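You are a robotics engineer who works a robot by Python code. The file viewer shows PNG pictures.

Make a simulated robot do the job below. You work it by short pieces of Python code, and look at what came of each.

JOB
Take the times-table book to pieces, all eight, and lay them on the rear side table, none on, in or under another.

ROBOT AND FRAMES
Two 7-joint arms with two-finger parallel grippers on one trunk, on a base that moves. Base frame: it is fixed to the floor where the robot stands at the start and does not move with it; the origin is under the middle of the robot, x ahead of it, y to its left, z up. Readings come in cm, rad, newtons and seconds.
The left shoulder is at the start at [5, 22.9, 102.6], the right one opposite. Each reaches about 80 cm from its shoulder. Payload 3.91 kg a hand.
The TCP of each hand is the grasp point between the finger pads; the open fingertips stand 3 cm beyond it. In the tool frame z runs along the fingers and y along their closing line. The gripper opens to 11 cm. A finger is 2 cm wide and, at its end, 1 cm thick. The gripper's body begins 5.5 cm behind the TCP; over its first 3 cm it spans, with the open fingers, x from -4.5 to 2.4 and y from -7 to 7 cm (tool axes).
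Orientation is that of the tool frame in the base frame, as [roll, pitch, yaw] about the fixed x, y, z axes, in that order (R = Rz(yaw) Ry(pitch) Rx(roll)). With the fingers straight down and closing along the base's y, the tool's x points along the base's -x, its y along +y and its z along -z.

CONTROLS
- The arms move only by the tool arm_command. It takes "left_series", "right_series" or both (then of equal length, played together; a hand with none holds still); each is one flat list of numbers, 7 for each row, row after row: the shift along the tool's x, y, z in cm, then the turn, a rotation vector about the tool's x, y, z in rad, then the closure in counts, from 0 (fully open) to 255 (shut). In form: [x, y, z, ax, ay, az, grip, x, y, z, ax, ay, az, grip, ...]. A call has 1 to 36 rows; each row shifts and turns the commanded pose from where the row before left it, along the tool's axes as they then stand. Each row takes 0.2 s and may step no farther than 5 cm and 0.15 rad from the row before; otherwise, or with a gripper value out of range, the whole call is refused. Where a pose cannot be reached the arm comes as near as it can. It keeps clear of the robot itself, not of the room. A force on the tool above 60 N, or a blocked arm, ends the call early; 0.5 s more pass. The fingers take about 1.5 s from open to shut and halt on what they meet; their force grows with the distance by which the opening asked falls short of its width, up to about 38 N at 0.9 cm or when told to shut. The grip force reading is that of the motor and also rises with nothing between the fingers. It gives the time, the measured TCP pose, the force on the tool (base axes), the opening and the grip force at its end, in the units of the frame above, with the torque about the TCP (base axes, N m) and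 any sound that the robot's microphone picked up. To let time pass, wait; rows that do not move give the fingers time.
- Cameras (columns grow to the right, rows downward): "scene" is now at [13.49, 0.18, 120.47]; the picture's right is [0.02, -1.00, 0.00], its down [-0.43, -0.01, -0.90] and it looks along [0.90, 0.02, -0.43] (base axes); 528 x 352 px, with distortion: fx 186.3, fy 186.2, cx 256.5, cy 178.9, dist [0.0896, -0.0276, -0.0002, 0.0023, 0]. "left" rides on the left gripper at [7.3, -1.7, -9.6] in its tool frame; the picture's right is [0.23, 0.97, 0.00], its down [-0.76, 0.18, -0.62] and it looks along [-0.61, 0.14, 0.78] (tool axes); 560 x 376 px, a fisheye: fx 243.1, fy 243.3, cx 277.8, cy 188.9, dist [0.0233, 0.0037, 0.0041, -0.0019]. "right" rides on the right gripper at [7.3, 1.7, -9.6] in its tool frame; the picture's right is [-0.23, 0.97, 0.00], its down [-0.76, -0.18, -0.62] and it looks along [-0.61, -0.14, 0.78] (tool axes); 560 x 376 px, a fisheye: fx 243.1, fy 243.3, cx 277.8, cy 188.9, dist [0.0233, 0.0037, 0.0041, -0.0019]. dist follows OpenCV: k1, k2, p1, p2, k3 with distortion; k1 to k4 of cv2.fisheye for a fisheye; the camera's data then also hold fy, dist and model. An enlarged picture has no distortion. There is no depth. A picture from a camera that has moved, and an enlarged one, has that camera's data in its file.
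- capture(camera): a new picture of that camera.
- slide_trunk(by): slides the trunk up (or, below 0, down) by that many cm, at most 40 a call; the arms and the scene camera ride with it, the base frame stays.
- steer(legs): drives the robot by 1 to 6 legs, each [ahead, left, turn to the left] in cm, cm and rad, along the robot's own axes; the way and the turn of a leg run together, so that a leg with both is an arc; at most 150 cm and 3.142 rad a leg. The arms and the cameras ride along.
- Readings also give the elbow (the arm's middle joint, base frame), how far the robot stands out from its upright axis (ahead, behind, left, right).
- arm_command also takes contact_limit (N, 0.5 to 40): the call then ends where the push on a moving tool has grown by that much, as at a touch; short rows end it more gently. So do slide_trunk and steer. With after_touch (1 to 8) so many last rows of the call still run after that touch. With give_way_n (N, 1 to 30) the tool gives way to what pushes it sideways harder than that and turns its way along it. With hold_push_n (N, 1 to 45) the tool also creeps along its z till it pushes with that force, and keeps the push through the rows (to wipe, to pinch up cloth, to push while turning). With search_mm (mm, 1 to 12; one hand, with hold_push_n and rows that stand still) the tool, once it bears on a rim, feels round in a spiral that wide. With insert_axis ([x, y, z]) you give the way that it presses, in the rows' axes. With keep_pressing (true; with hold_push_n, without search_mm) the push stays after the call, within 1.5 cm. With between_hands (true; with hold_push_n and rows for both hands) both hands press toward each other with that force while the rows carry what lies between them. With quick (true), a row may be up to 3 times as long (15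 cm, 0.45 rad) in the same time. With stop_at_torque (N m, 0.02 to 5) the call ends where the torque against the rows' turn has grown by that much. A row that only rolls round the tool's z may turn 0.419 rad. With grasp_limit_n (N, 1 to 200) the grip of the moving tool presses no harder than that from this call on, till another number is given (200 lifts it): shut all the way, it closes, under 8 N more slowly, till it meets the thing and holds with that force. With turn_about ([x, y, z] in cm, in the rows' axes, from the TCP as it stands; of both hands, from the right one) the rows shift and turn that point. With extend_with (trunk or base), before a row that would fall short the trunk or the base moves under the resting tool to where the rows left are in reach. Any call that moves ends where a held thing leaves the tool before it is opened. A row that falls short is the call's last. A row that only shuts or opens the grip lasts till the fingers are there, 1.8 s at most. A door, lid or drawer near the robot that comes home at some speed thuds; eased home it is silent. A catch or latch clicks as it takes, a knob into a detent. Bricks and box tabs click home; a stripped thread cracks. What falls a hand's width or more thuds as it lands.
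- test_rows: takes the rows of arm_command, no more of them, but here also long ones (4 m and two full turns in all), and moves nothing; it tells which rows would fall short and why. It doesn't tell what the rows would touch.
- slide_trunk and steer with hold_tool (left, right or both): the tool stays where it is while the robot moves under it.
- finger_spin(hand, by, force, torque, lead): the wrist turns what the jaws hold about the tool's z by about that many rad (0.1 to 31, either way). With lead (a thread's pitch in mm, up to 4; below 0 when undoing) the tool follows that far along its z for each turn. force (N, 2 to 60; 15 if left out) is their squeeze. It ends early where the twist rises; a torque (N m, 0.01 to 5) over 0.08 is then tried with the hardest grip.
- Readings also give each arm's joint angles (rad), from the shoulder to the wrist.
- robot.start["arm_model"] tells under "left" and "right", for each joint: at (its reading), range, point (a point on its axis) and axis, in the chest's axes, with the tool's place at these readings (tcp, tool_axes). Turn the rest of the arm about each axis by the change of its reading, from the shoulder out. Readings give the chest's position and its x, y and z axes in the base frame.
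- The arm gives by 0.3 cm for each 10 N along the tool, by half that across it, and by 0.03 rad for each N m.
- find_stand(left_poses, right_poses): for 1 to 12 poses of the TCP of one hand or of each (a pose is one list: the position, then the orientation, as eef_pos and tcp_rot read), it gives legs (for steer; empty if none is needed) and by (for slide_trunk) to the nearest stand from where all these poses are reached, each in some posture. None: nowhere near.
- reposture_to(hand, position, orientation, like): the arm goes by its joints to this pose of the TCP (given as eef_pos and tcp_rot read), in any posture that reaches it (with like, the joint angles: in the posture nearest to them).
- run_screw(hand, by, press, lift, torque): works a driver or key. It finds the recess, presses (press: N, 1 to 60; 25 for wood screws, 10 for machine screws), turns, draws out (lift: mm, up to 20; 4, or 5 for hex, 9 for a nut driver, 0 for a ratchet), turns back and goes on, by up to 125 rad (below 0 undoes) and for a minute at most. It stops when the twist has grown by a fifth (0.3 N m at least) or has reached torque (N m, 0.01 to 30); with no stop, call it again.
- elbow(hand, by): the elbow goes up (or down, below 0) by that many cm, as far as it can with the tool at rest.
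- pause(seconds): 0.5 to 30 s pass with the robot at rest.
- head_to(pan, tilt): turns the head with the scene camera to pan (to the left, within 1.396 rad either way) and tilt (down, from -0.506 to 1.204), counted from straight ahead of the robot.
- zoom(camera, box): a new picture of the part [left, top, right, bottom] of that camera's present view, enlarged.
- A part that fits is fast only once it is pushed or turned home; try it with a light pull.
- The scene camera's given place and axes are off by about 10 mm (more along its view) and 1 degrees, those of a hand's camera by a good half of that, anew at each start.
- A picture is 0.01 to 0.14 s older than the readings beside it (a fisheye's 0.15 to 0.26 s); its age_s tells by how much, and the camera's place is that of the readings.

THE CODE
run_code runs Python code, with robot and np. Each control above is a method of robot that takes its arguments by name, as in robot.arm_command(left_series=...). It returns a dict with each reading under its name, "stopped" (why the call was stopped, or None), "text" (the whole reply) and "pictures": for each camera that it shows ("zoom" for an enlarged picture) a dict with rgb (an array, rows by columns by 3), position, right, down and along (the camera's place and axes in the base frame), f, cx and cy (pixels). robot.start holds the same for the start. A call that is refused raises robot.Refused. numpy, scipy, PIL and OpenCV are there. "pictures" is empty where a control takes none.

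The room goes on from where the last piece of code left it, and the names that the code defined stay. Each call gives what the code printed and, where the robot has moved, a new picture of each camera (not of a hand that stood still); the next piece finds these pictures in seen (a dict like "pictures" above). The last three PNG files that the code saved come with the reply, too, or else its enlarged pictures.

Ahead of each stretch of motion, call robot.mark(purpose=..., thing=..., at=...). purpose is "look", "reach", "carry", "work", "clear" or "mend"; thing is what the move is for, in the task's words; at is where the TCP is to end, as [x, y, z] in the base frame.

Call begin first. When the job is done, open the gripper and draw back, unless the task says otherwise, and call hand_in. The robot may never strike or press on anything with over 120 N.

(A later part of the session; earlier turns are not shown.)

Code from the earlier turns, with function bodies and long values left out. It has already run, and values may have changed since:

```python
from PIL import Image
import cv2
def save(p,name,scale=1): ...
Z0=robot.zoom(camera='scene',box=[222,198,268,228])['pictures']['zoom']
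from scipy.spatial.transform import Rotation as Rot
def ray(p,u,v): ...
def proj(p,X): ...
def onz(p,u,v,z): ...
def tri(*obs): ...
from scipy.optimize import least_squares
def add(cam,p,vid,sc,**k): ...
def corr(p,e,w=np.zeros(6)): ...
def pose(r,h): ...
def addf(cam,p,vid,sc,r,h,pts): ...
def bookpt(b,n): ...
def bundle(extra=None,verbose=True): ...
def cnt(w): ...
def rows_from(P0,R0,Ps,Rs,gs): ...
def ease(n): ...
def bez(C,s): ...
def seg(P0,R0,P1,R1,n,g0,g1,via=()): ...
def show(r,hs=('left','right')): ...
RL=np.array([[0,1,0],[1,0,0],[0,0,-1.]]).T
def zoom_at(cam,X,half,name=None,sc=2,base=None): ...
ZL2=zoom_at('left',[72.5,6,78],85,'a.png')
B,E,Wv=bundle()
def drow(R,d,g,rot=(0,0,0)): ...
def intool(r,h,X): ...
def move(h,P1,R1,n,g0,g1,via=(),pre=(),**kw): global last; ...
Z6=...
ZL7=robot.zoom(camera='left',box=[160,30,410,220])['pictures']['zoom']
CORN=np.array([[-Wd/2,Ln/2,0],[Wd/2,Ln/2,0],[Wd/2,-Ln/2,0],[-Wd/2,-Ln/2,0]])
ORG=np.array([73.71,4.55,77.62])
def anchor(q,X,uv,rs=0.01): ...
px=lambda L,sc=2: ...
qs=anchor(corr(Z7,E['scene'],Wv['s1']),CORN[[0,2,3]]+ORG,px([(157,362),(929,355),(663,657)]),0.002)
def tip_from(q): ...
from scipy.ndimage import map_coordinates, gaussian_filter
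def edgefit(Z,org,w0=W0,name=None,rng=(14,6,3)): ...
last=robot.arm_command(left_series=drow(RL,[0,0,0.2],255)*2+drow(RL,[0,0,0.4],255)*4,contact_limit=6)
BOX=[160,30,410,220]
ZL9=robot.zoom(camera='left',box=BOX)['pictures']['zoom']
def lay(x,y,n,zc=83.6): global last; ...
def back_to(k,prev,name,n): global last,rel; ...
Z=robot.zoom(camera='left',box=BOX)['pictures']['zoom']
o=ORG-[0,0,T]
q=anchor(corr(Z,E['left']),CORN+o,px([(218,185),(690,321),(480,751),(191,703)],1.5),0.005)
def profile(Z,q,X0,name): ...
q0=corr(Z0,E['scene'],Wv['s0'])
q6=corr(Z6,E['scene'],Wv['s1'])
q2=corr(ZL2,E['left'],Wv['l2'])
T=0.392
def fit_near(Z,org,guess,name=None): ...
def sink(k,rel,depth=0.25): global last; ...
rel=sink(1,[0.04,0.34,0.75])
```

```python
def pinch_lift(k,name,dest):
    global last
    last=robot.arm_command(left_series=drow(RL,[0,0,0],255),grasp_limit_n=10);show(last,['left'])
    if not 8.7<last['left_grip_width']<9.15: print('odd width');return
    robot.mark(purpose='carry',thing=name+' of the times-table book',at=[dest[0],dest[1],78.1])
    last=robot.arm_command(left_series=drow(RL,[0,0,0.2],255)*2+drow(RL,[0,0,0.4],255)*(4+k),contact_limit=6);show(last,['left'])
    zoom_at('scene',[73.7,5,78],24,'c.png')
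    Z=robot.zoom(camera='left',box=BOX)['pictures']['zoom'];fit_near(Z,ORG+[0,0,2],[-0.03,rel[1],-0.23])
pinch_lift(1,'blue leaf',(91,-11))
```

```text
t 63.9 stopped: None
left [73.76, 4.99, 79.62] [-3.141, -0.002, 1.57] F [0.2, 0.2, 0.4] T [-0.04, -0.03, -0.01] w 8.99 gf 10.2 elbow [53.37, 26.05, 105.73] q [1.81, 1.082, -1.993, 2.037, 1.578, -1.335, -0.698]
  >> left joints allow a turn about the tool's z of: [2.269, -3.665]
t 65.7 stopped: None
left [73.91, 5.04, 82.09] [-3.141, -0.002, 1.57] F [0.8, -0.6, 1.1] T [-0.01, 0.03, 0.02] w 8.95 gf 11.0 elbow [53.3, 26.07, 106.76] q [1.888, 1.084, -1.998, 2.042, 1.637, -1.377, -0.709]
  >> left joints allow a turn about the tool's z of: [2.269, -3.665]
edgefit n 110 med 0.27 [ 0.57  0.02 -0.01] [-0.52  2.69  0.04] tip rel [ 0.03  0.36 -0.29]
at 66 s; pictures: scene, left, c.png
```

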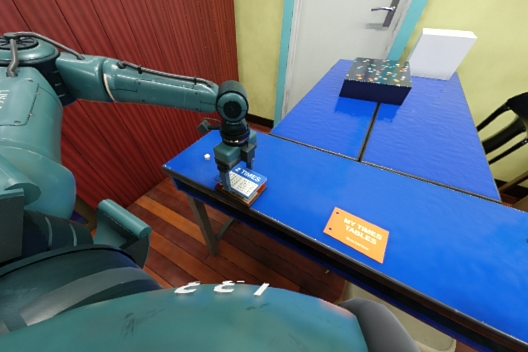

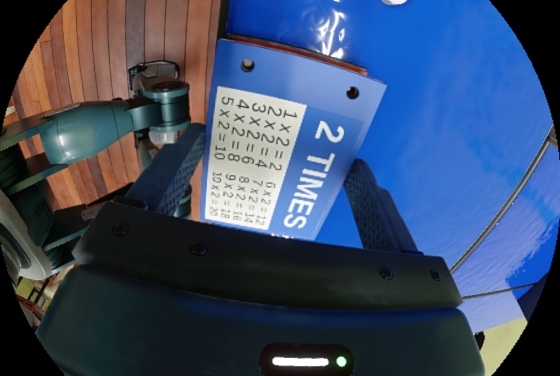

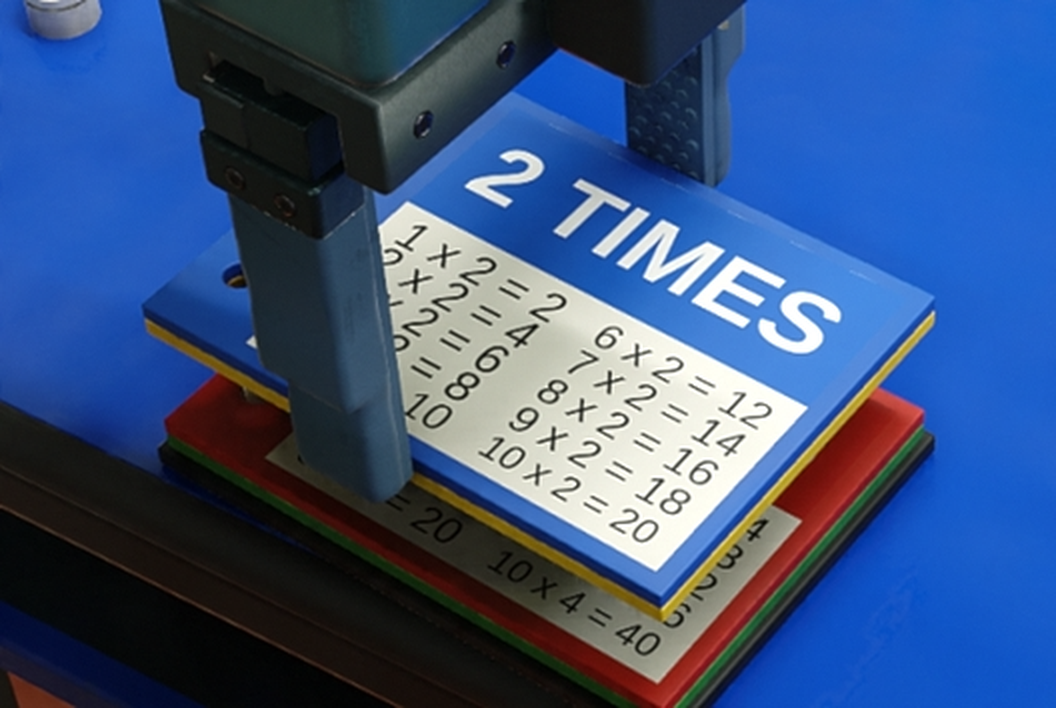

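```python
robot.mark(purpose='carry',thing='yellow and blue leaves of the times-table book',at=[77,-11,78.4])
P0,R0=pose(last,'left')
a,b,c=seg(P0+[0,0,0.25],R0,np.array([77,-10.8,79.0]),R0,14,255,255,via=[[73.9,4.5,83.2],[77,-11,82.2],[77,-10.8,81]])
a=[P0+[0,0,0.25]]+a;print(np.array(a))
last=robot.arm_command(left_series=rows_from(P0,R0,a,[R0]*len(a),[255]*len(a)));show(last,['left'])
if not last['stopped']:
    last=robot.arm_command(left_series=drow(RL,[0,0,-0.2],255)*2+drow(RL,[0,0,-0.08],255)*8,contact_limit=2);show(last,['left'])
z=zoom_at('scene',[76,-7,76],36,'c.png')
Z=robot.zoom(camera='left',box=BOX)['pictures']['zoom'];fit_near(Z,np.array([77,-11.2,75.9]),[-0.03,0.36,-0.28],name='a.png');
```

```text
[[ 73.91   5.04  82.34]
 [ 73.99   4.48  82.53]
 [ 74.15   3.59  82.61]
 [ 74.37   2.45  82.63]
 [ 74.62   1.11  82.61]
 [ 74.91  -0.38  82.55]
 [ 75.22  -1.96  82.44]
 [ 75.54  -3.58  82.29]
 [ 75.86  -5.2   82.09]
 [ 76.17  -6.76  81.83]
 [ 76.46  -8.21  81.5 ]
 [ 76.72  -9.47  81.06]
 [ 76.92 -10.41  80.42]
 [ 76.99 -10.78  79.61]
 [ 77.   -10.8   79.  ]]
t 69.2 stopped: None
left [76.74, -10.89, 79.02] [-3.141, -0.002, 1.57] F [-0.5, 0.1, 0.2] T [-0.01, 0.02, 0.03] w 8.95 gf 10.5 elbow [64.94, 15.7, 106.63] q [1.747, 0.571, -1.932, 1.883, 1.634, -1.274, -0.353]
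  >> left joints allow a turn about the tool's z of: [2.618, -3.316]
t 71.1 stopped: stopped in row 7 (left hand): the force on the tool changed by as much as was asked; the commanded pose now lies on the row's line, as far along as the tool got
left [76.82, -10.78, 78.33] [-3.141, 0.0, 1.57] F [1.1, -0.3, -0.6] T [-0.03, -0.01, -0.07] w 8.95 gf 10.7 elbow [65.09, 15.11, 106.19] q [1.731, 0.569, -1.939, 1.878, 1.62, -1.265, -0.353]
  >> left joints allow a turn about the tool's z of: [2.618, -3.316]
  >> stopped in row 7 (left hand): the force on the tool changed by as much as was asked; the commanded pose now lies on the row's line, as far along as the tool got
edgefit n 106 med 0.25 [ 0.79 -0.04  0.1 ] [-0.44  2.64  0.03] tip rel [ 0.03  0.36 -0.3 ]
at 71 s; pictures: scene, left, c.png, a.png
```

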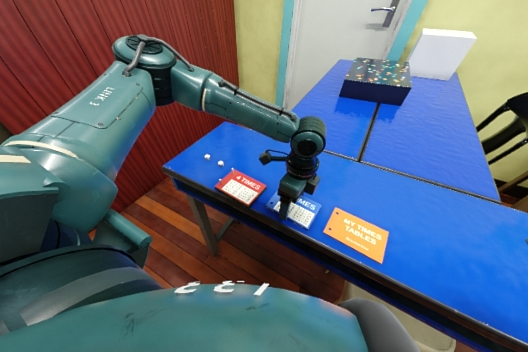

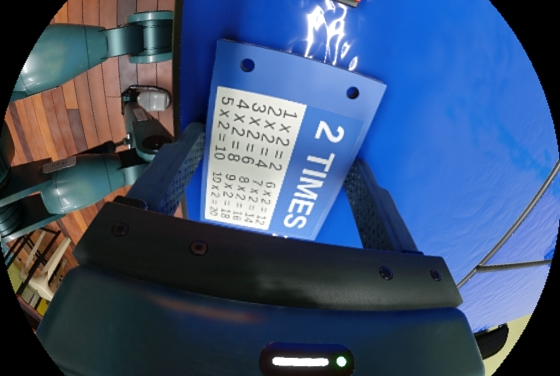

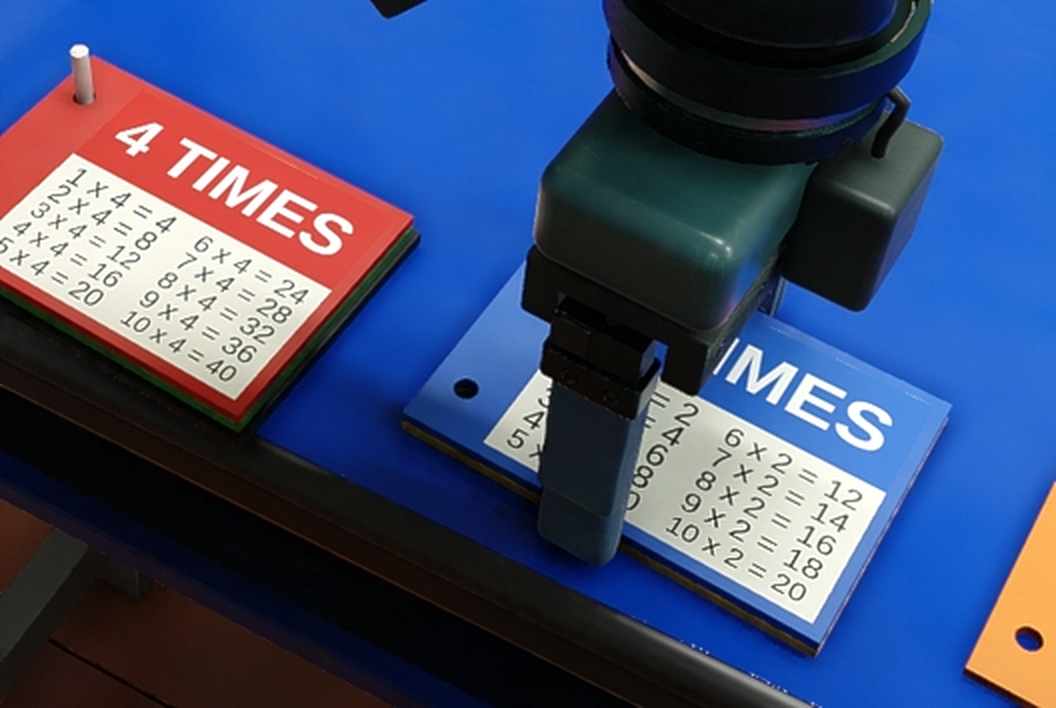

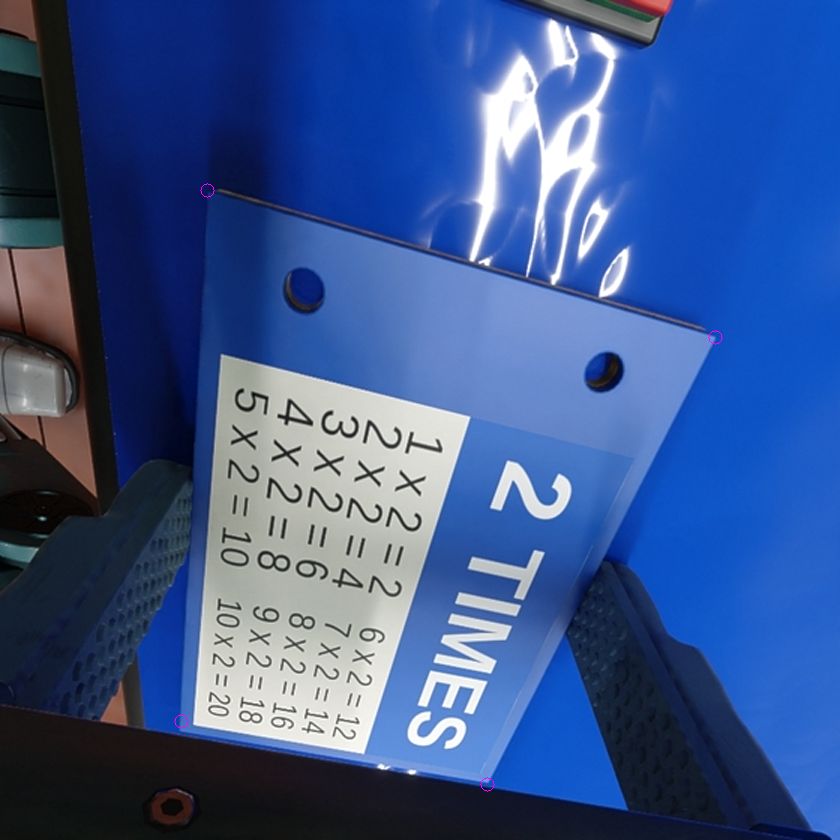

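```python
def fit3(guess,name=None,rng=(8,4,2),Z=None):
    Z=Z or robot.zoom(camera='left',box=BOX)['pictures']['zoom']
    im=np.stack([gaussian_filter(Z['rgb'][...,c].astype(float),0.7) for c in range(3)],-1)
    q0=corr(Z,E['left']);tilt=np.radians([-0.05,-0.25])
    samp=lambda P:np.stack([map_coordinates(im[...,c],[P[:,1],P[:,0]],order=1,mode='nearest') for c in range(3)],1)
    def cam(p):
        q=corr(q0,np.zeros(6),np.r_[0,0,0,tilt,p[3]]);q['position']=q['position']-tip_from(q)+p[:3];return q
    p=np.r_[guess,-0.002]
    for R_ in rng:
        uv=proj(cam(p),CORN);pts=[]
        for i in (0,1,3):
            a,b=uv[i],uv[(i+1)%4];t=(b-a)/np.linalg.norm(b-a);n=np.array([t[1],-t[0]])
            if n@(a-uv.mean(0))<0:n=-n
            for s in np.linspace(.04,.96,40):
                o=np.arange(-R_,R_+.01,.25);P=a+(b-a)*s+o[:,None]*n;g=np.linalg.norm(np.gradient(samp(P),axis=0),axis=1)
                pk=[k for k in range(1,len(g)-1) if g[k]>=g[k-1] and g[k]>=g[k+1] and g[k]>max(3,0.25*g.max())]
                if pk: pts.append((i,P[pk[0] if i==0 else min(pk,key=lambda k:abs(o[k]))]))
        def f(p):
            uv=proj(cam(p),CORN);out=[]
            for i,x in pts:
                a,b=uv[i],uv[(i+1)%4];t=(b-a)/np.linalg.norm(b-a);out.append((t[0]*(x-a)[1]-t[1]*(x-a)[0])/0.5)
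            return np.array(out)
        s=least_squares(f,p,loss='soft_l1');p=s.x
    print('fit3 n',len(pts),'med',round(float(np.median(np.abs(s.fun))*.5),2),'tip rel',[round(float(v),3) for v in p])
    if name:
        I=cv2.resize(np.ascontiguousarray(Z['rgb'].astype(np.uint8)),None,fx=1.5,fy=1.5,interpolation=cv2.INTER_CUBIC)
        for x in proj(cam(p),CORN): cv2.circle(I,tuple(int(round((v+.5)*1.5-.5)) for v in x),7,(255,0,255),1)
        Image.fromarray(I).save(name)
    return p
fit3([-0.19,0.32,0.75],Z=ZL7);fit3([-0.03,0.36,-0.2],Z=ZL9);fit3([0,0.36,-0.28],rng=(4,3,2))
robot.mark(purpose='mend',thing='blue leaf of the times-table book',at=[76.8,-10.8,78.5])
last=robot.arm_command(left_series=drow(RL,[0,0,0],cnt(9.7))+drow(RL,[0,0,0.16],cnt(9.7)));show(last,['left'])
rel=fit3([0,0.36,-0.14],name='a.png',rng=(5,3,2))
```

```text
fit3 n 120 med 0.23 tip rel [-0.189, 0.313, 0.747, -0.002]
fit3 n 118 med 0.24 tip rel [-0.024, 0.356, -0.199, -0.002]
fit3 n 119 med 0.22 tip rel [-0.022, 0.362, -0.376, 0.003]
t 72.1 stopped: None
left [76.82, -10.82, 78.52] [-3.141, 0.0, 1.57] F [-1.1, -0.1, -0.1] T [0.05, 0.0, -0.01] w 9.66 gf 0.1 elbow [65.15, 15.41, 106.44] q [1.735, 0.571, -1.936, 1.88, 1.623, -1.269, -0.353]
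  >> left joints allow a turn about the tool's z of: [2.618, -3.316]
fit3 n 117 med 0.21 tip rel [-0.035, 0.359, -0.274, 0.0]
at 72 s; pictures: scene, left, a.png
```

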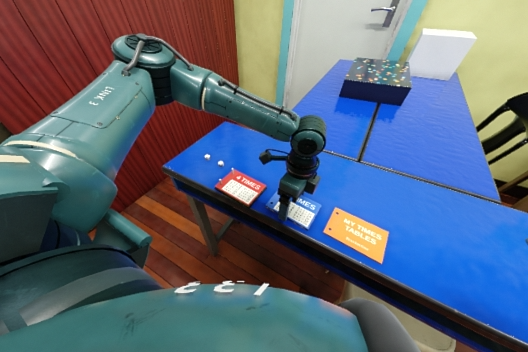

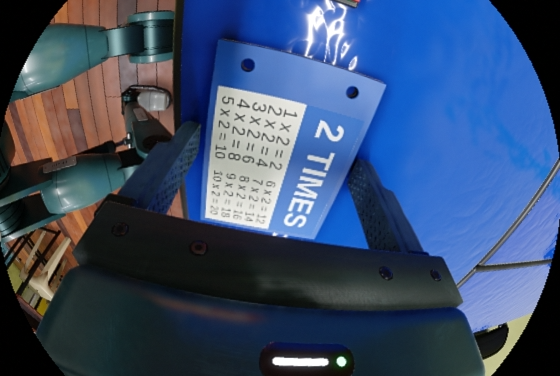

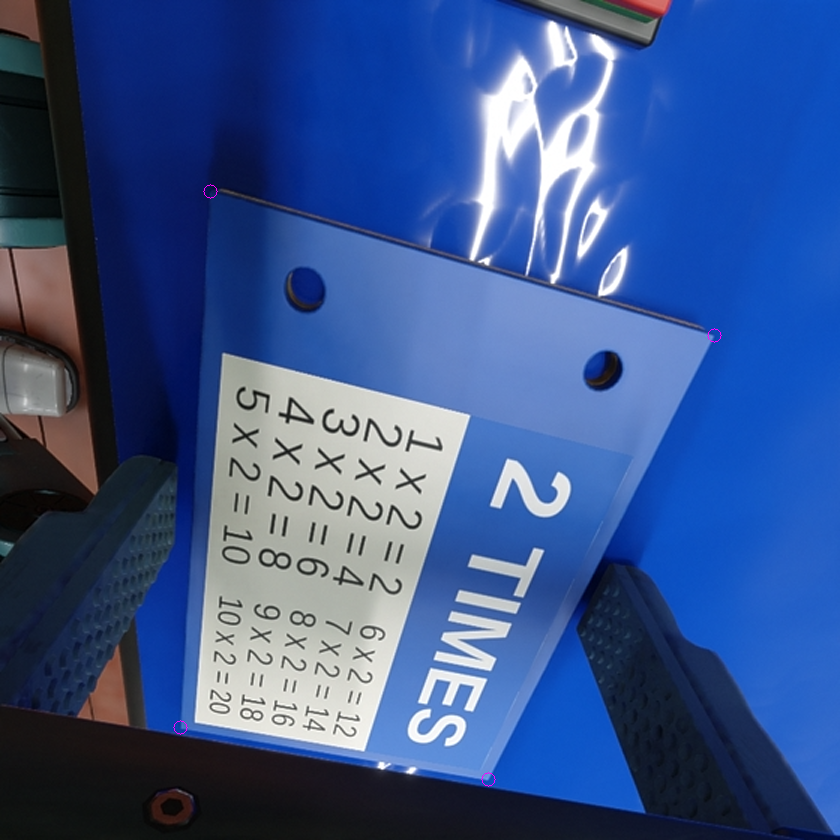

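```python
last=robot.arm_command(left_series=drow(RL,[0,0,0.09],cnt(9.35)));show(last,['left'])
rel=fit3([0,0.36,-0.18],rng=(5,3,2))
if -0.24<rel[2]<-0.11:
    last=robot.arm_command(left_series=drow(RL,[0,0,0],255),grasp_limit_n=10);show(last,['left'])
    rel=fit3([0,0.36,-0.18],rng=(5,3,2))
    robot.mark(purpose='carry',thing='blue leaf of the times-table book',at=[91,-11,78.1])
    last=robot.arm_command(left_series=drow(RL,[0,0,0.4],255)+drow(RL,[0.1,0,0.6],255)+drow(RL,[0.3,0,0.6],255));show(last,['left'])
    rel=fit3([0,0.36,-0.18],rng=(5,3,2))
z=zoom_at('scene',[77,-11,77],30,'c.png')
```

```text
t 72.9 stopped: None
left [76.8, -10.74, 78.5] [-3.141, 0.0, 1.57] F [-0.8, 0.0, 0.3] T [0.02, -0.03, 0.01] w 9.37 gf 0.1 elbow [65.15, 15.41, 106.44] q [1.737, 0.571, -1.934, 1.88, 1.625, -1.271, -0.354]
  >> left joints allow a turn about the tool's z of: [2.618, -3.316]
fit3 n 117 med 0.23 tip rel [-0.03, 0.356, -0.062, 0.002]
at 73 s; pictures: scene, left, c.png
```

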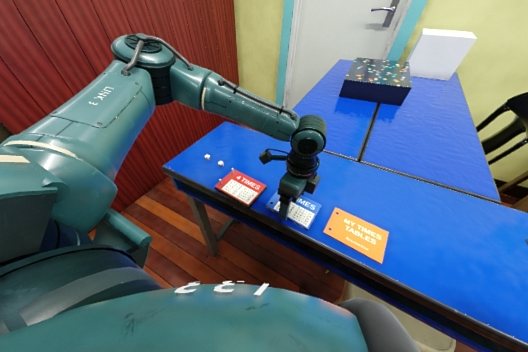

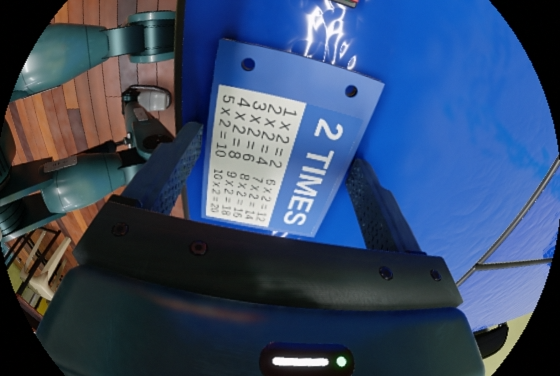

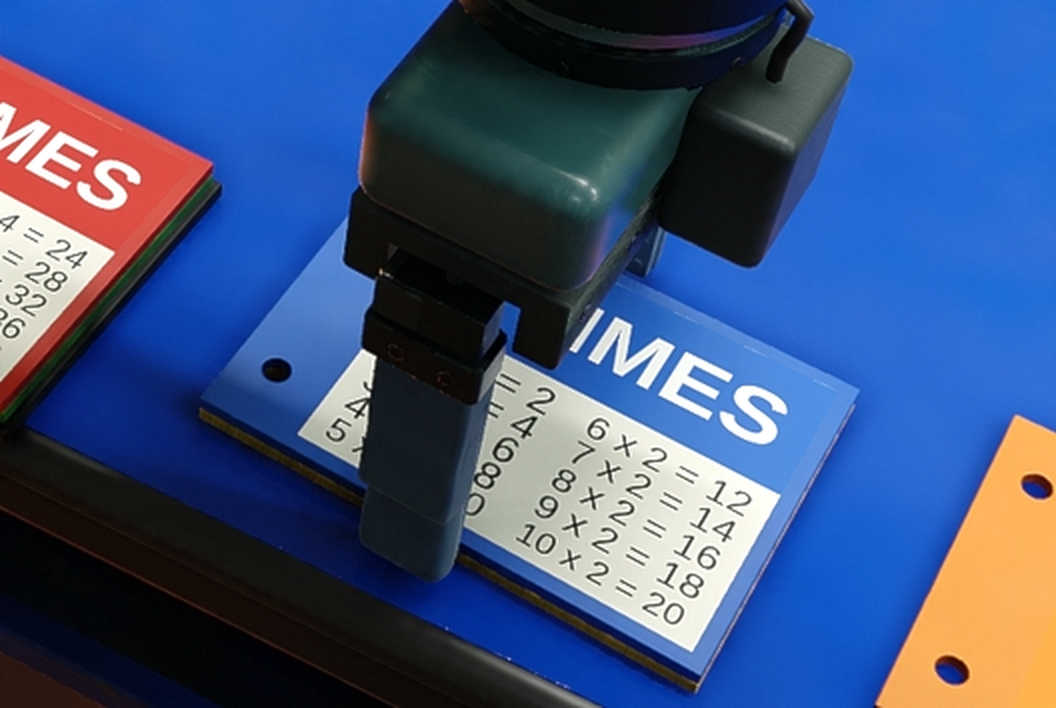

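```python
last=robot.arm_command(left_series=drow(RL,[0,0,-0.10],cnt(9.35))+drow(RL,[0,0,0],cnt(9.35))+drow(RL,[0,0,0],255),grasp_limit_n=10);show(last,['left'])
rel=fit3([0,0.36,-0.16],rng=(5,3,2))
if -0.27<rel[2]<-0.07 and last['left_grip_width']>8.7:
    robot.mark(purpose='carry',thing='blue leaf of the times-table book',at=[91,-11,78.1])
    last=robot.arm_command(left_series=drow(RL,[0,0,0.4],255)+drow(RL,[0.1,0,0.6],255)+drow(RL,[0.3,0,0.6],255));show(last,['left'])
    rel=fit3([0,0.36,-0.18],rng=(5,3,2))
z=zoom_at('scene',[77,-11,77],30,'c.png')
```

```text
t 74.0 stopped: None
left [76.83, -10.81, 78.49] [-3.141, 0.0, 1.57] F [-0.4, -0.7, 0.0] T [0.01, 0.01, -0.01] w 8.96 gf 6.7 elbow [65.22, 15.15, 106.26] q [1.735, 0.571, -1.934, 1.88, 1.623, -1.269, -0.353]
  >> left joints allow a turn about the tool's z of: [2.618, -3.316]
fit3 n 117 med 0.24 tip rel [-0.02, 0.376, -0.267, 0.002]
t 75.5 stopped: None
left [77.32, -10.86, 80.01] [-3.141, 0.0, 1.57] F [0.4, 0.3, 0.4] T [-0.01, 0.01, -0.02] w 8.96 gf 6.8 elbow [64.57, 15.47, 107.06] q [1.758, 0.572, -1.909, 1.868, 1.655, -1.3, -0.372]
  >> left joints allow a turn about the tool's z of: [2.618, -3.316]
fit3 n 116 med 0.25 tip rel [-0.019, 0.378, -0.278, 0.001]
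at 76 s; pictures: scene, left, c.png
```

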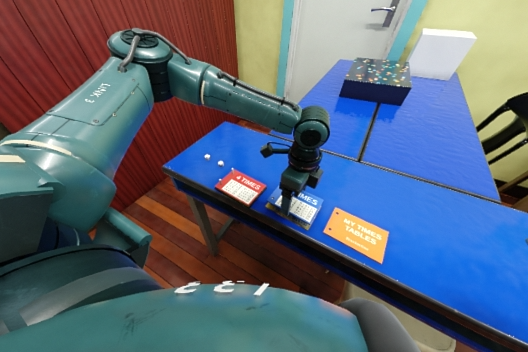

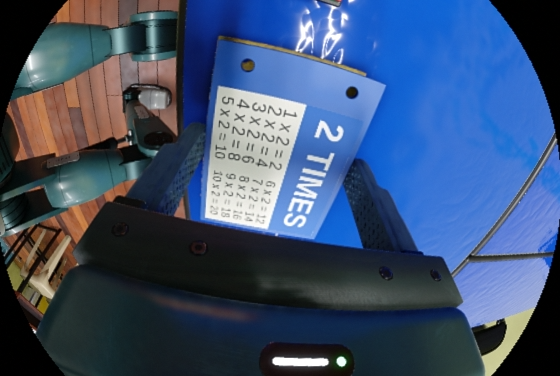

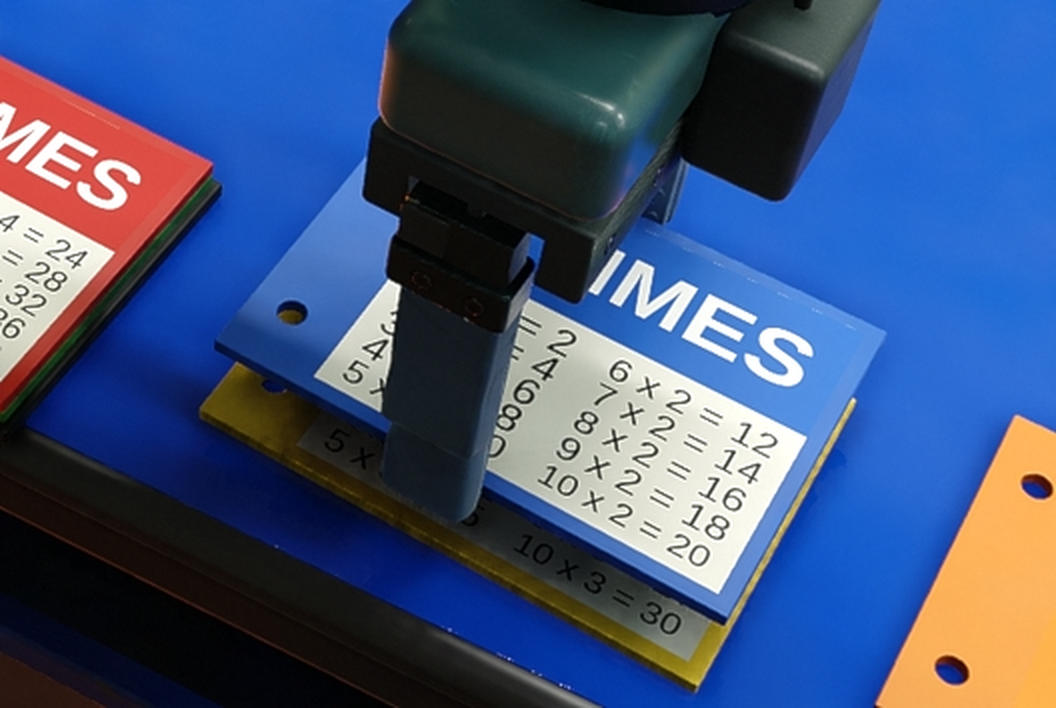

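```python
lay(91,-10.8,8,zc=80.9)
```

```text
t 77.7 stopped: None
left [90.79, -10.66, 78.81] [-3.139, 0.0, 1.57] F [0.2, -0.2, 0.3] T [-0.01, -0.01, -0.02] w 8.96 gf 6.7 elbow [68.68, 8.45, 104.14] q [1.637, 0.325, -1.857, 1.189, 1.731, -1.351, -0.792]
  >> left joints allow a turn about the tool's z of: [2.094, -3.84]
t 79.7 stopped: stopped in row 8 (left hand): the force on the tool changed by as much as was asked; the commanded pose now lies on the row's line, as far along as the tool got
left [90.82, -10.76, 78.12] [-3.141, 0.0, 1.57] F [0.1, -0.5, 0.8] T [0.0, -0.04, 0.01] w 8.96 gf 7.0 elbow [68.76, 8.18, 103.72] q [1.621, 0.321, -1.859, 1.182, 1.723, -1.34, -0.794]
  >> left joints allow a turn about the tool's z of: [2.094, -3.84]
  >> stopped in row 8 (left hand): the force on the tool changed by as much as was asked; the commanded pose now lies on the row's line, as far along as the tool got
at 80 s; pictures: scene, left, c.png
```

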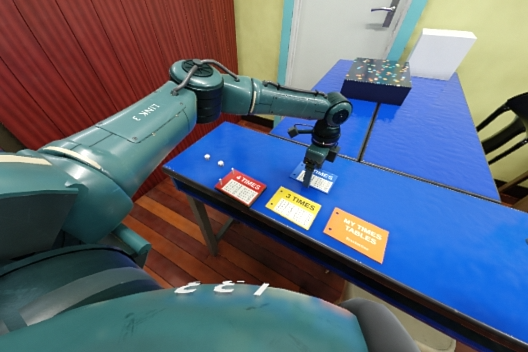

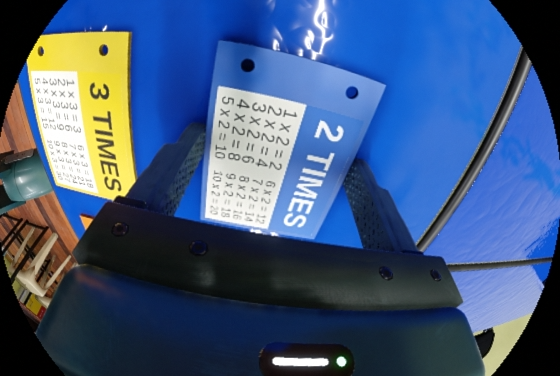

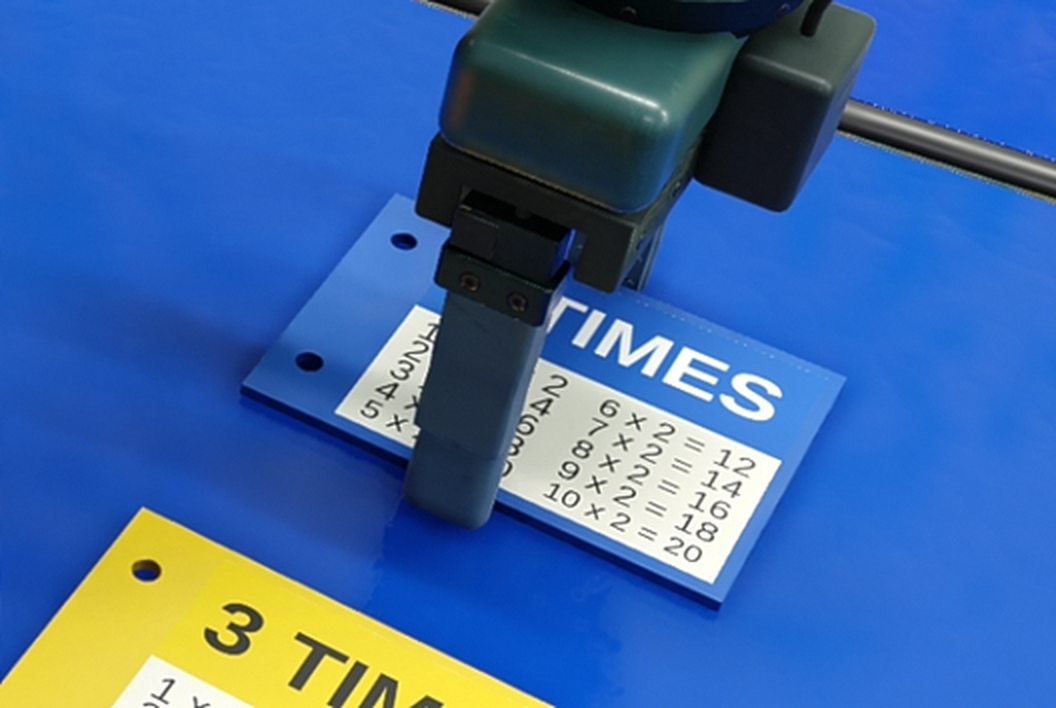

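```python
def back_to(k,prev,name,n):
    global last,rel
    P0,_=pose(last,'left')
    robot.mark(purpose='clear',thing=prev+' of the times-table book',at=(P0+[0,0,2]).tolist())
    last=robot.arm_command(left_series=drow(RL,[0,0,0],cnt(10.3)))
    zt=80.36-k*T
    robot.mark(purpose='reach',thing=name+' of the times-table book',at=[73.8,5.0,zt-0.2])
    move('left',[73.85,5.0,zt+0.6],RL,n,cnt(10.3),cnt(10.3),via=[[P0[0],P0[1],84],[73.85,5.0,85.5]],pre=[([0,0,0.5],cnt(10.3)),([0,0,1.0],cnt(10.3))])
    P=pose(last,'left')[0]
    rel=fit3([P[0]-73.82,P[1]-4.68,P[2]-zt+0.1],name='a.png',rng=(9,4,2))
back_to(3,'blue leaf','red leaf',11)
```

```text
t 83.9 stopped: None
left [74.03, 4.97, 79.62] [-3.141, 0.0, 1.57] F [0.8, 1.5, 0.5] T [0.01, -0.01, 0.02] w 10.23 gf 0.2 elbow [53.55, 26.44, 105.13] q [1.778, 1.084, -1.955, 2.028, 1.569, -1.349, -0.702]
  >> left joints allow a turn about the tool's z of: [2.269, -3.665]
fit3 n 120 med 0.2 tip rel [0.141, 0.346, 0.351, -0.001]
at 84 s; pictures: scene, left, a.png
```

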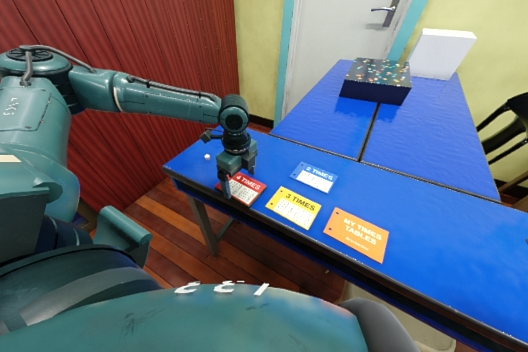

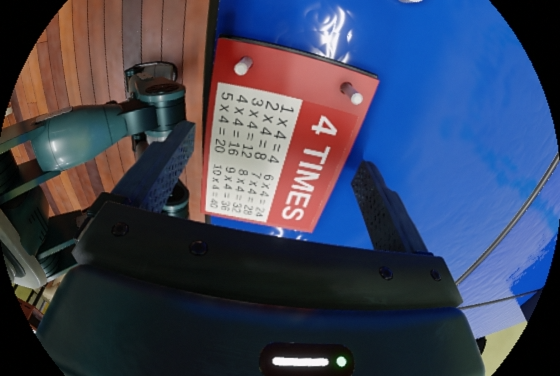

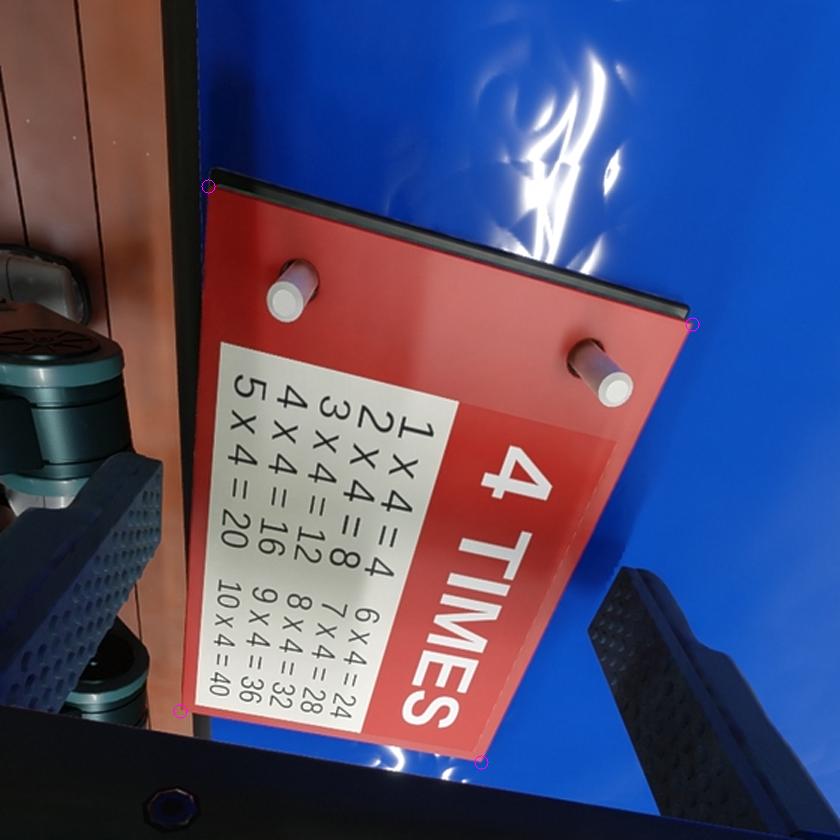

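```python
def take(k,name,dest,depth=0.21):
    global last,rel
    dz=rel[2]+depth;dx=-(rel[0]+0.02)*0.8
    ls=drow(RL,[dx/2,0,-0.45*dz],cnt(10.1))+drow(RL,[dx/2,0,-0.35*dz],cnt(9.85))+drow(RL,[0,0,-0.2*dz],cnt(9.6))+drow(RL,[0,0,0],cnt(9.45))+drow(RL,[0,0,0],255)
    last=robot.arm_command(left_series=ls,grasp_limit_n=10);show(last,['left'])
    rel=fit3([-0.02,rel[1],-depth],rng=(6,3,2),name='a.png')
    if -0.32<rel[2]<-0.09 and 8.7<last['left_grip_width']<9.12: lift(k,name,dest)
    zoom_at('scene',[73.7,5,77.5],24,'c.png')
def lift(k,name,dest):
    global last
    robot.mark(purpose='carry',thing=name+' of the times-table book',at=[dest[0],dest[1],78.1])
    last=robot.arm_command(left_series=drow(RL,[0,0,0.2],255)*2+drow(RL,[0,0,0.4],255)*(4+k),contact_limit=6);show(last,['left'])
    fit3([-0.02,rel[1],rel[2]],rng=(6,3,2))
take(3,'red leaf',(90,5))
```

```text
t 85.5 stopped: None
left [73.85, 4.87, 79.16] [-3.141, 0.001, 1.57] F [0.4, 0.8, 0.6] T [0.01, -0.03, 0.04] w 8.94 gf 7.8 elbow [53.59, 26.27, 105.12] q [1.768, 1.082, -1.958, 2.032, 1.56, -1.339, -0.696]
  >> left joints allow a turn about the tool's z of: [2.269, -3.665]
fit3 n 120 med 0.23 tip rel [0.001, 0.21, -0.088, 0.001]
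at 86 s; pictures: scene, left, a.png, c.png
```

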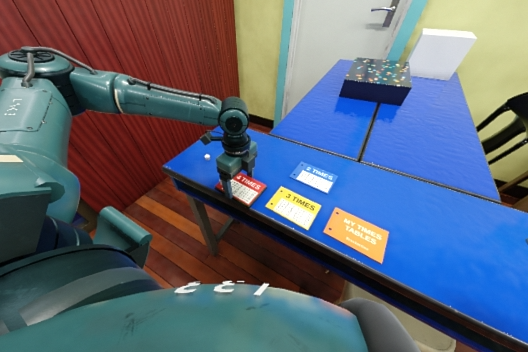

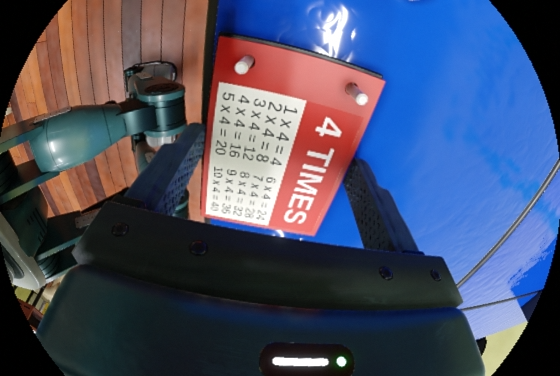

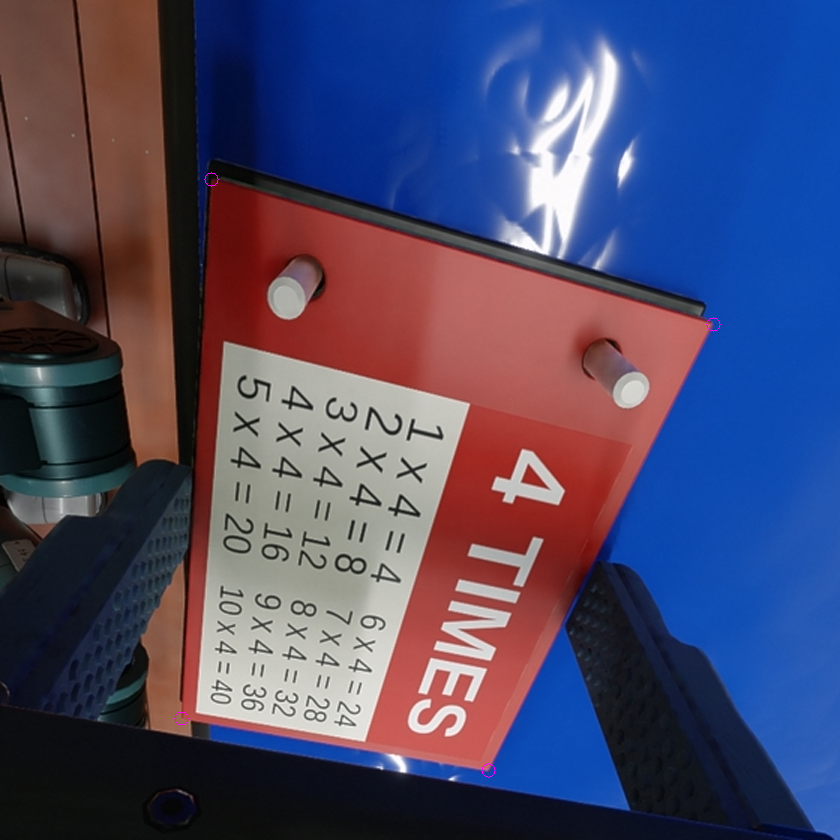

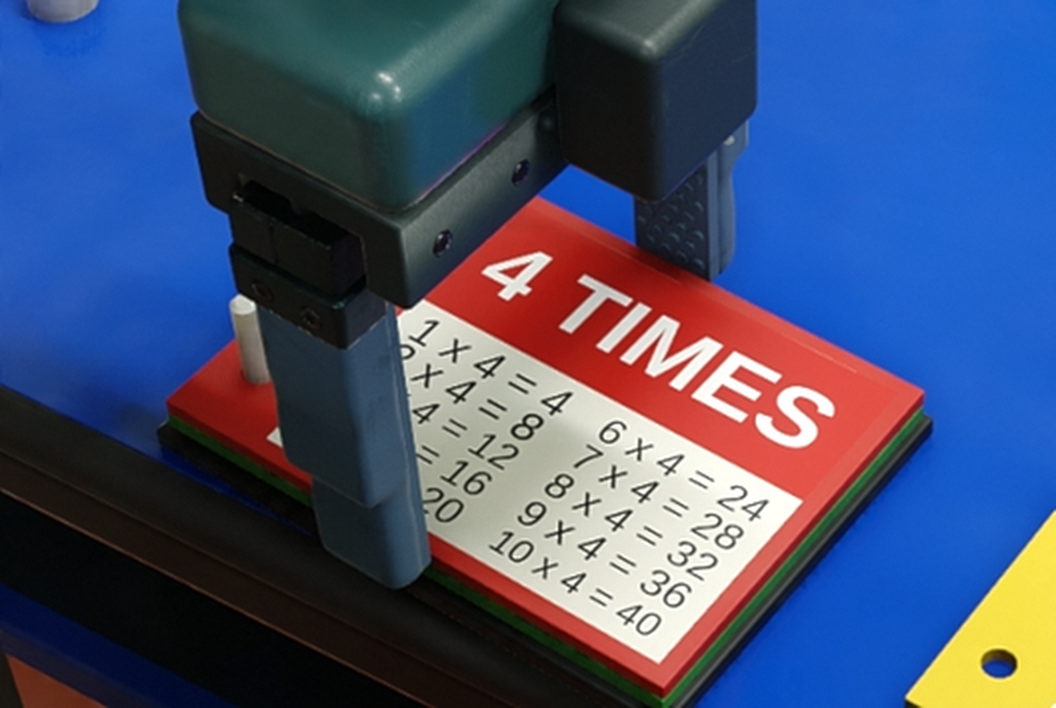

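```python
lift(3,'red leaf',(89.5,21));z=zoom_at('scene',[73.7,5,77.5],24,'c.png')
```

```text
t 87.7 stopped: None
left [73.87, 5.04, 82.43] [-3.141, 0.001, 1.57] F [-0.2, -0.1, -0.5] T [0.04, 0.01, 0.0] w 8.93 gf 7.5 elbow [53.08, 26.35, 105.66] q [1.822, 1.098, -1.909, 2.042, 1.621, -1.417, -0.707]
  >> left joints allow a turn about the tool's z of: [2.269, -3.665]
fit3 n 119 med 0.21 tip rel [-0.013, 0.206, -0.104, -0.001]
at 88 s; pictures: scene, left, c.png
```

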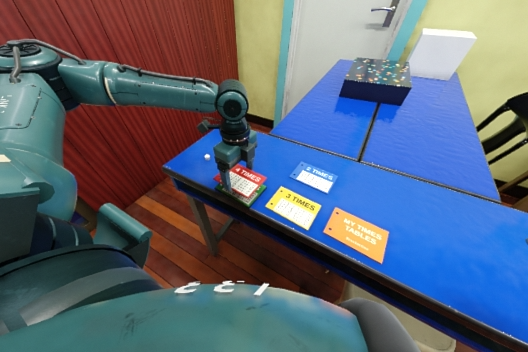

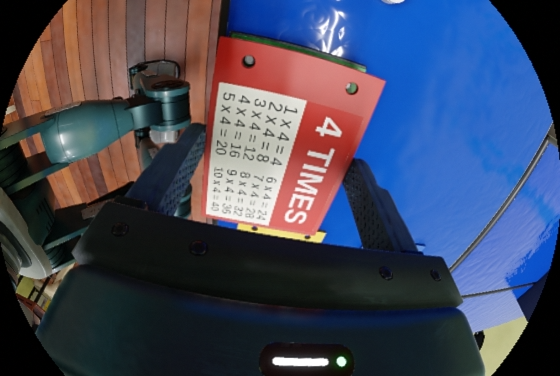

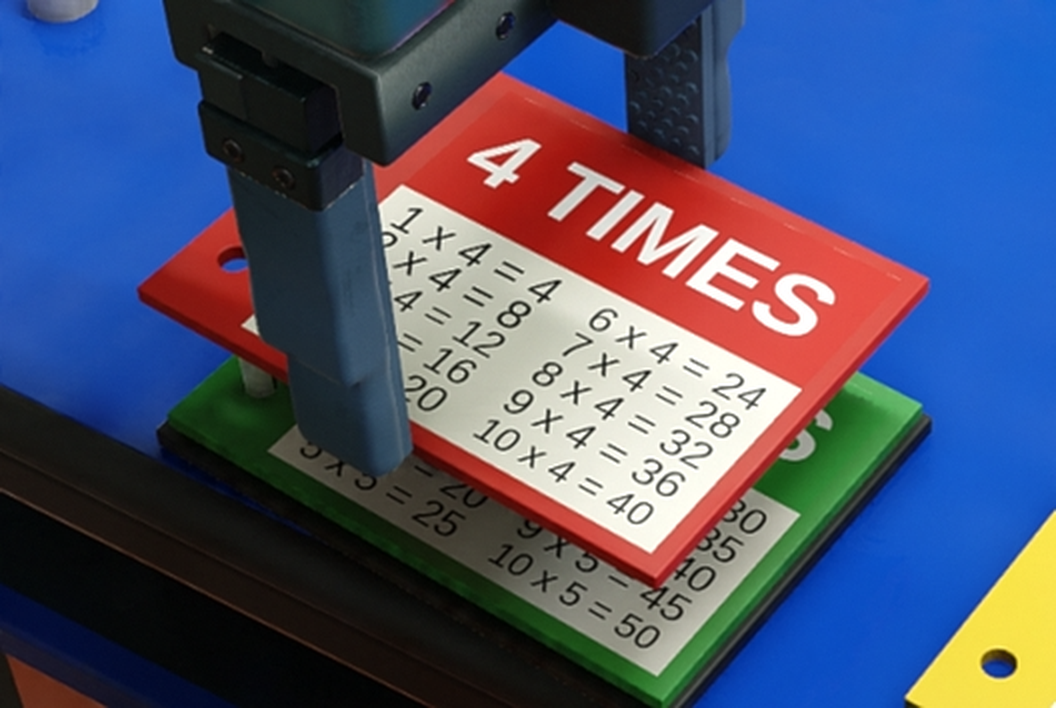

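```python
robot.mark(purpose='carry',thing='red leaf of the times-table book',at=[90,5.0,78.25])
lay(90,5.0,10,zc=83.2)
if last['stopped'] and 'force' in last['stopped'] and last['left_eef_pos'][2]<78.5:
    back_to(4,'red leaf','green leaf',10)
```

```text
t 90.1 stopped: None
left [90.05, 5.07, 78.71] [-3.14, 0.001, 1.57] F [0.2, -0.4, -0.4] T [0.02, 0.0, -0.01] w 8.93 gf 7.5 elbow [63.63, 17.79, 104.1] q [1.653, 0.67, -1.878, 1.271, 1.712, -1.347, -1.054]
  >> left joints allow a turn about the tool's z of: [1.92, -4.014]
t 91.6 stopped: stopped in row 5 (left hand): the force on the tool changed by as much as was asked; the commanded pose now lies on the row's line, as far along as the tool got
left [90.01, 5.14, 78.11] [-3.141, -0.001, 1.57] F [0.0, -0.1, 1.1] T [0.01, -0.03, -0.01] w 8.93 gf 8.1 elbow [63.72, 17.55, 103.86] q [1.641, 0.668, -1.878, 1.269, 1.705, -1.337, -1.054]
  >> left joints allow a turn about the tool's z of: [1.92, -4.014]
  >> stopped in row 5 (left hand): the force on the tool changed by as much as was asked; the commanded pose now lies on the row's line, as far along as the tool got
t 95.0 stopped: None
left [73.8, 4.93, 79.61] [-3.141, -0.001, 1.57] F [-0.2, -0.2, -1.1] T [-0.02, 0.02, 0.01] w 10.27 gf 0.1 elbow [53.54, 26.3, 105.06] q [1.763, 1.086, -1.939, 2.037, 1.562, -1.354, -0.693]
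  >> left joints allow a turn about the tool's z of: [2.269, -3.665]
fit3 n 120 med 0.24 tip rel [-0.092, 0.153, 0.75, 0.001]
at 95 s; pictures: scene, left, c.png, a.png
```

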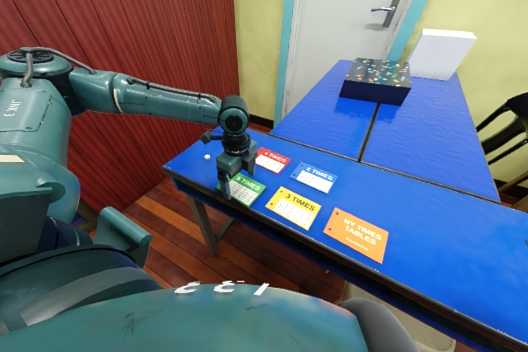

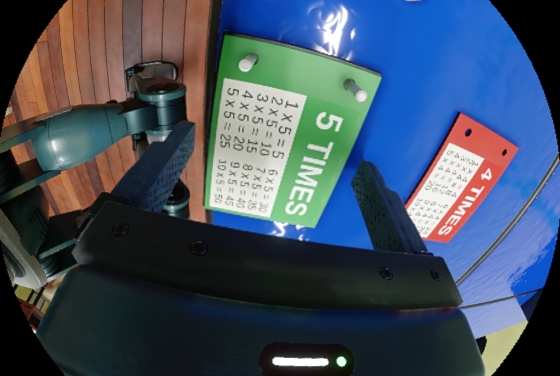

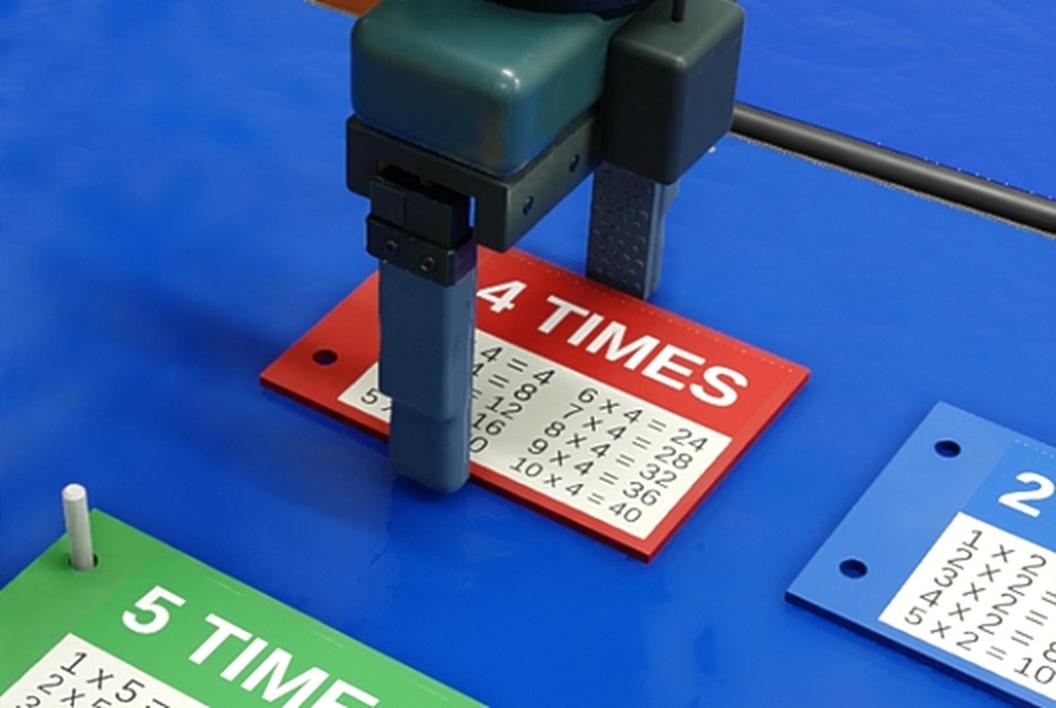

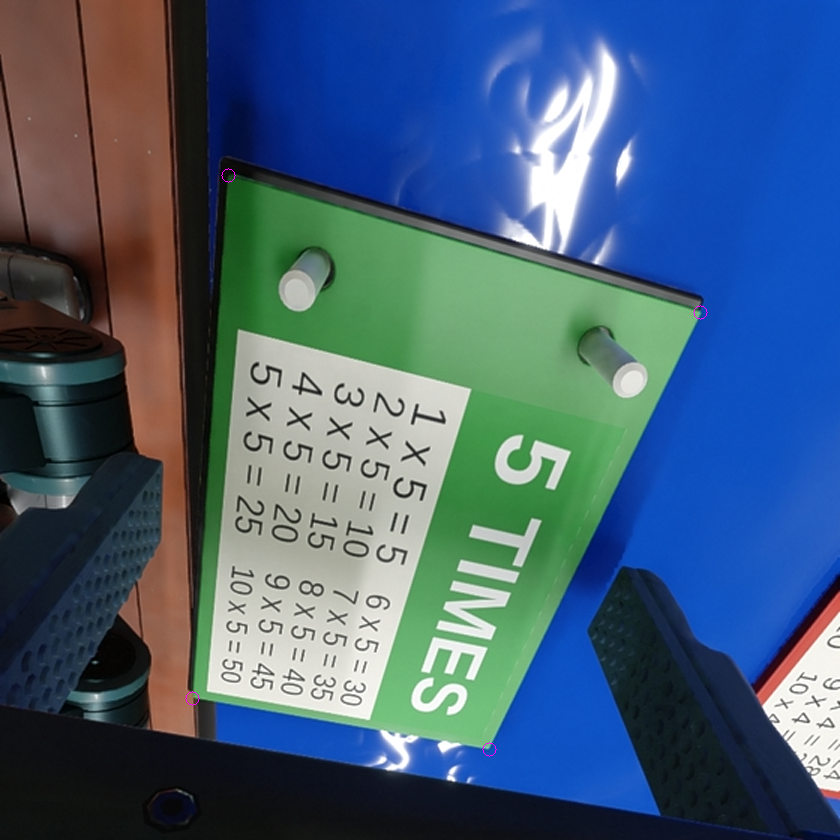

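```python
take(4,'green leaf',(89.5,21),depth=0.19)
```

```text
t 96.8 stopped: None
left [73.83, 4.84, 78.6] [-3.141, -0.001, 1.57] F [0.1, 0.5, -0.1] T [0.01, 0.01, 0.0] w 8.96 gf 7.9 elbow [53.77, 26.25, 104.49] q [1.738, 1.079, -1.946, 2.028, 1.543, -1.333, -0.691]
  >> left joints allow a turn about the tool's z of: [2.269, -3.665]
fit3 n 115 med 0.19 tip rel [-0.018, 0.04, -0.22, -0.001]
t 99.5 stopped: None
left [73.84, 4.8, 82.29] [-3.141, -0.001, 1.57] F [0.0, -0.3, -0.6] T [-0.02, -0.01, 0.02] w 8.96 gf 8.0 elbow [53.3, 26.48, 105.7] q [1.799, 1.094, -1.892, 2.044, 1.613, -1.421, -0.7]
  >> left joints allow a turn about the tool's z of: [2.269, -3.665]
fit3 n 118 med 0.23 tip rel [-0.013, 0.036, -0.227, 0.0]
at 99 s; pictures: scene, left, a.png, c.png
```

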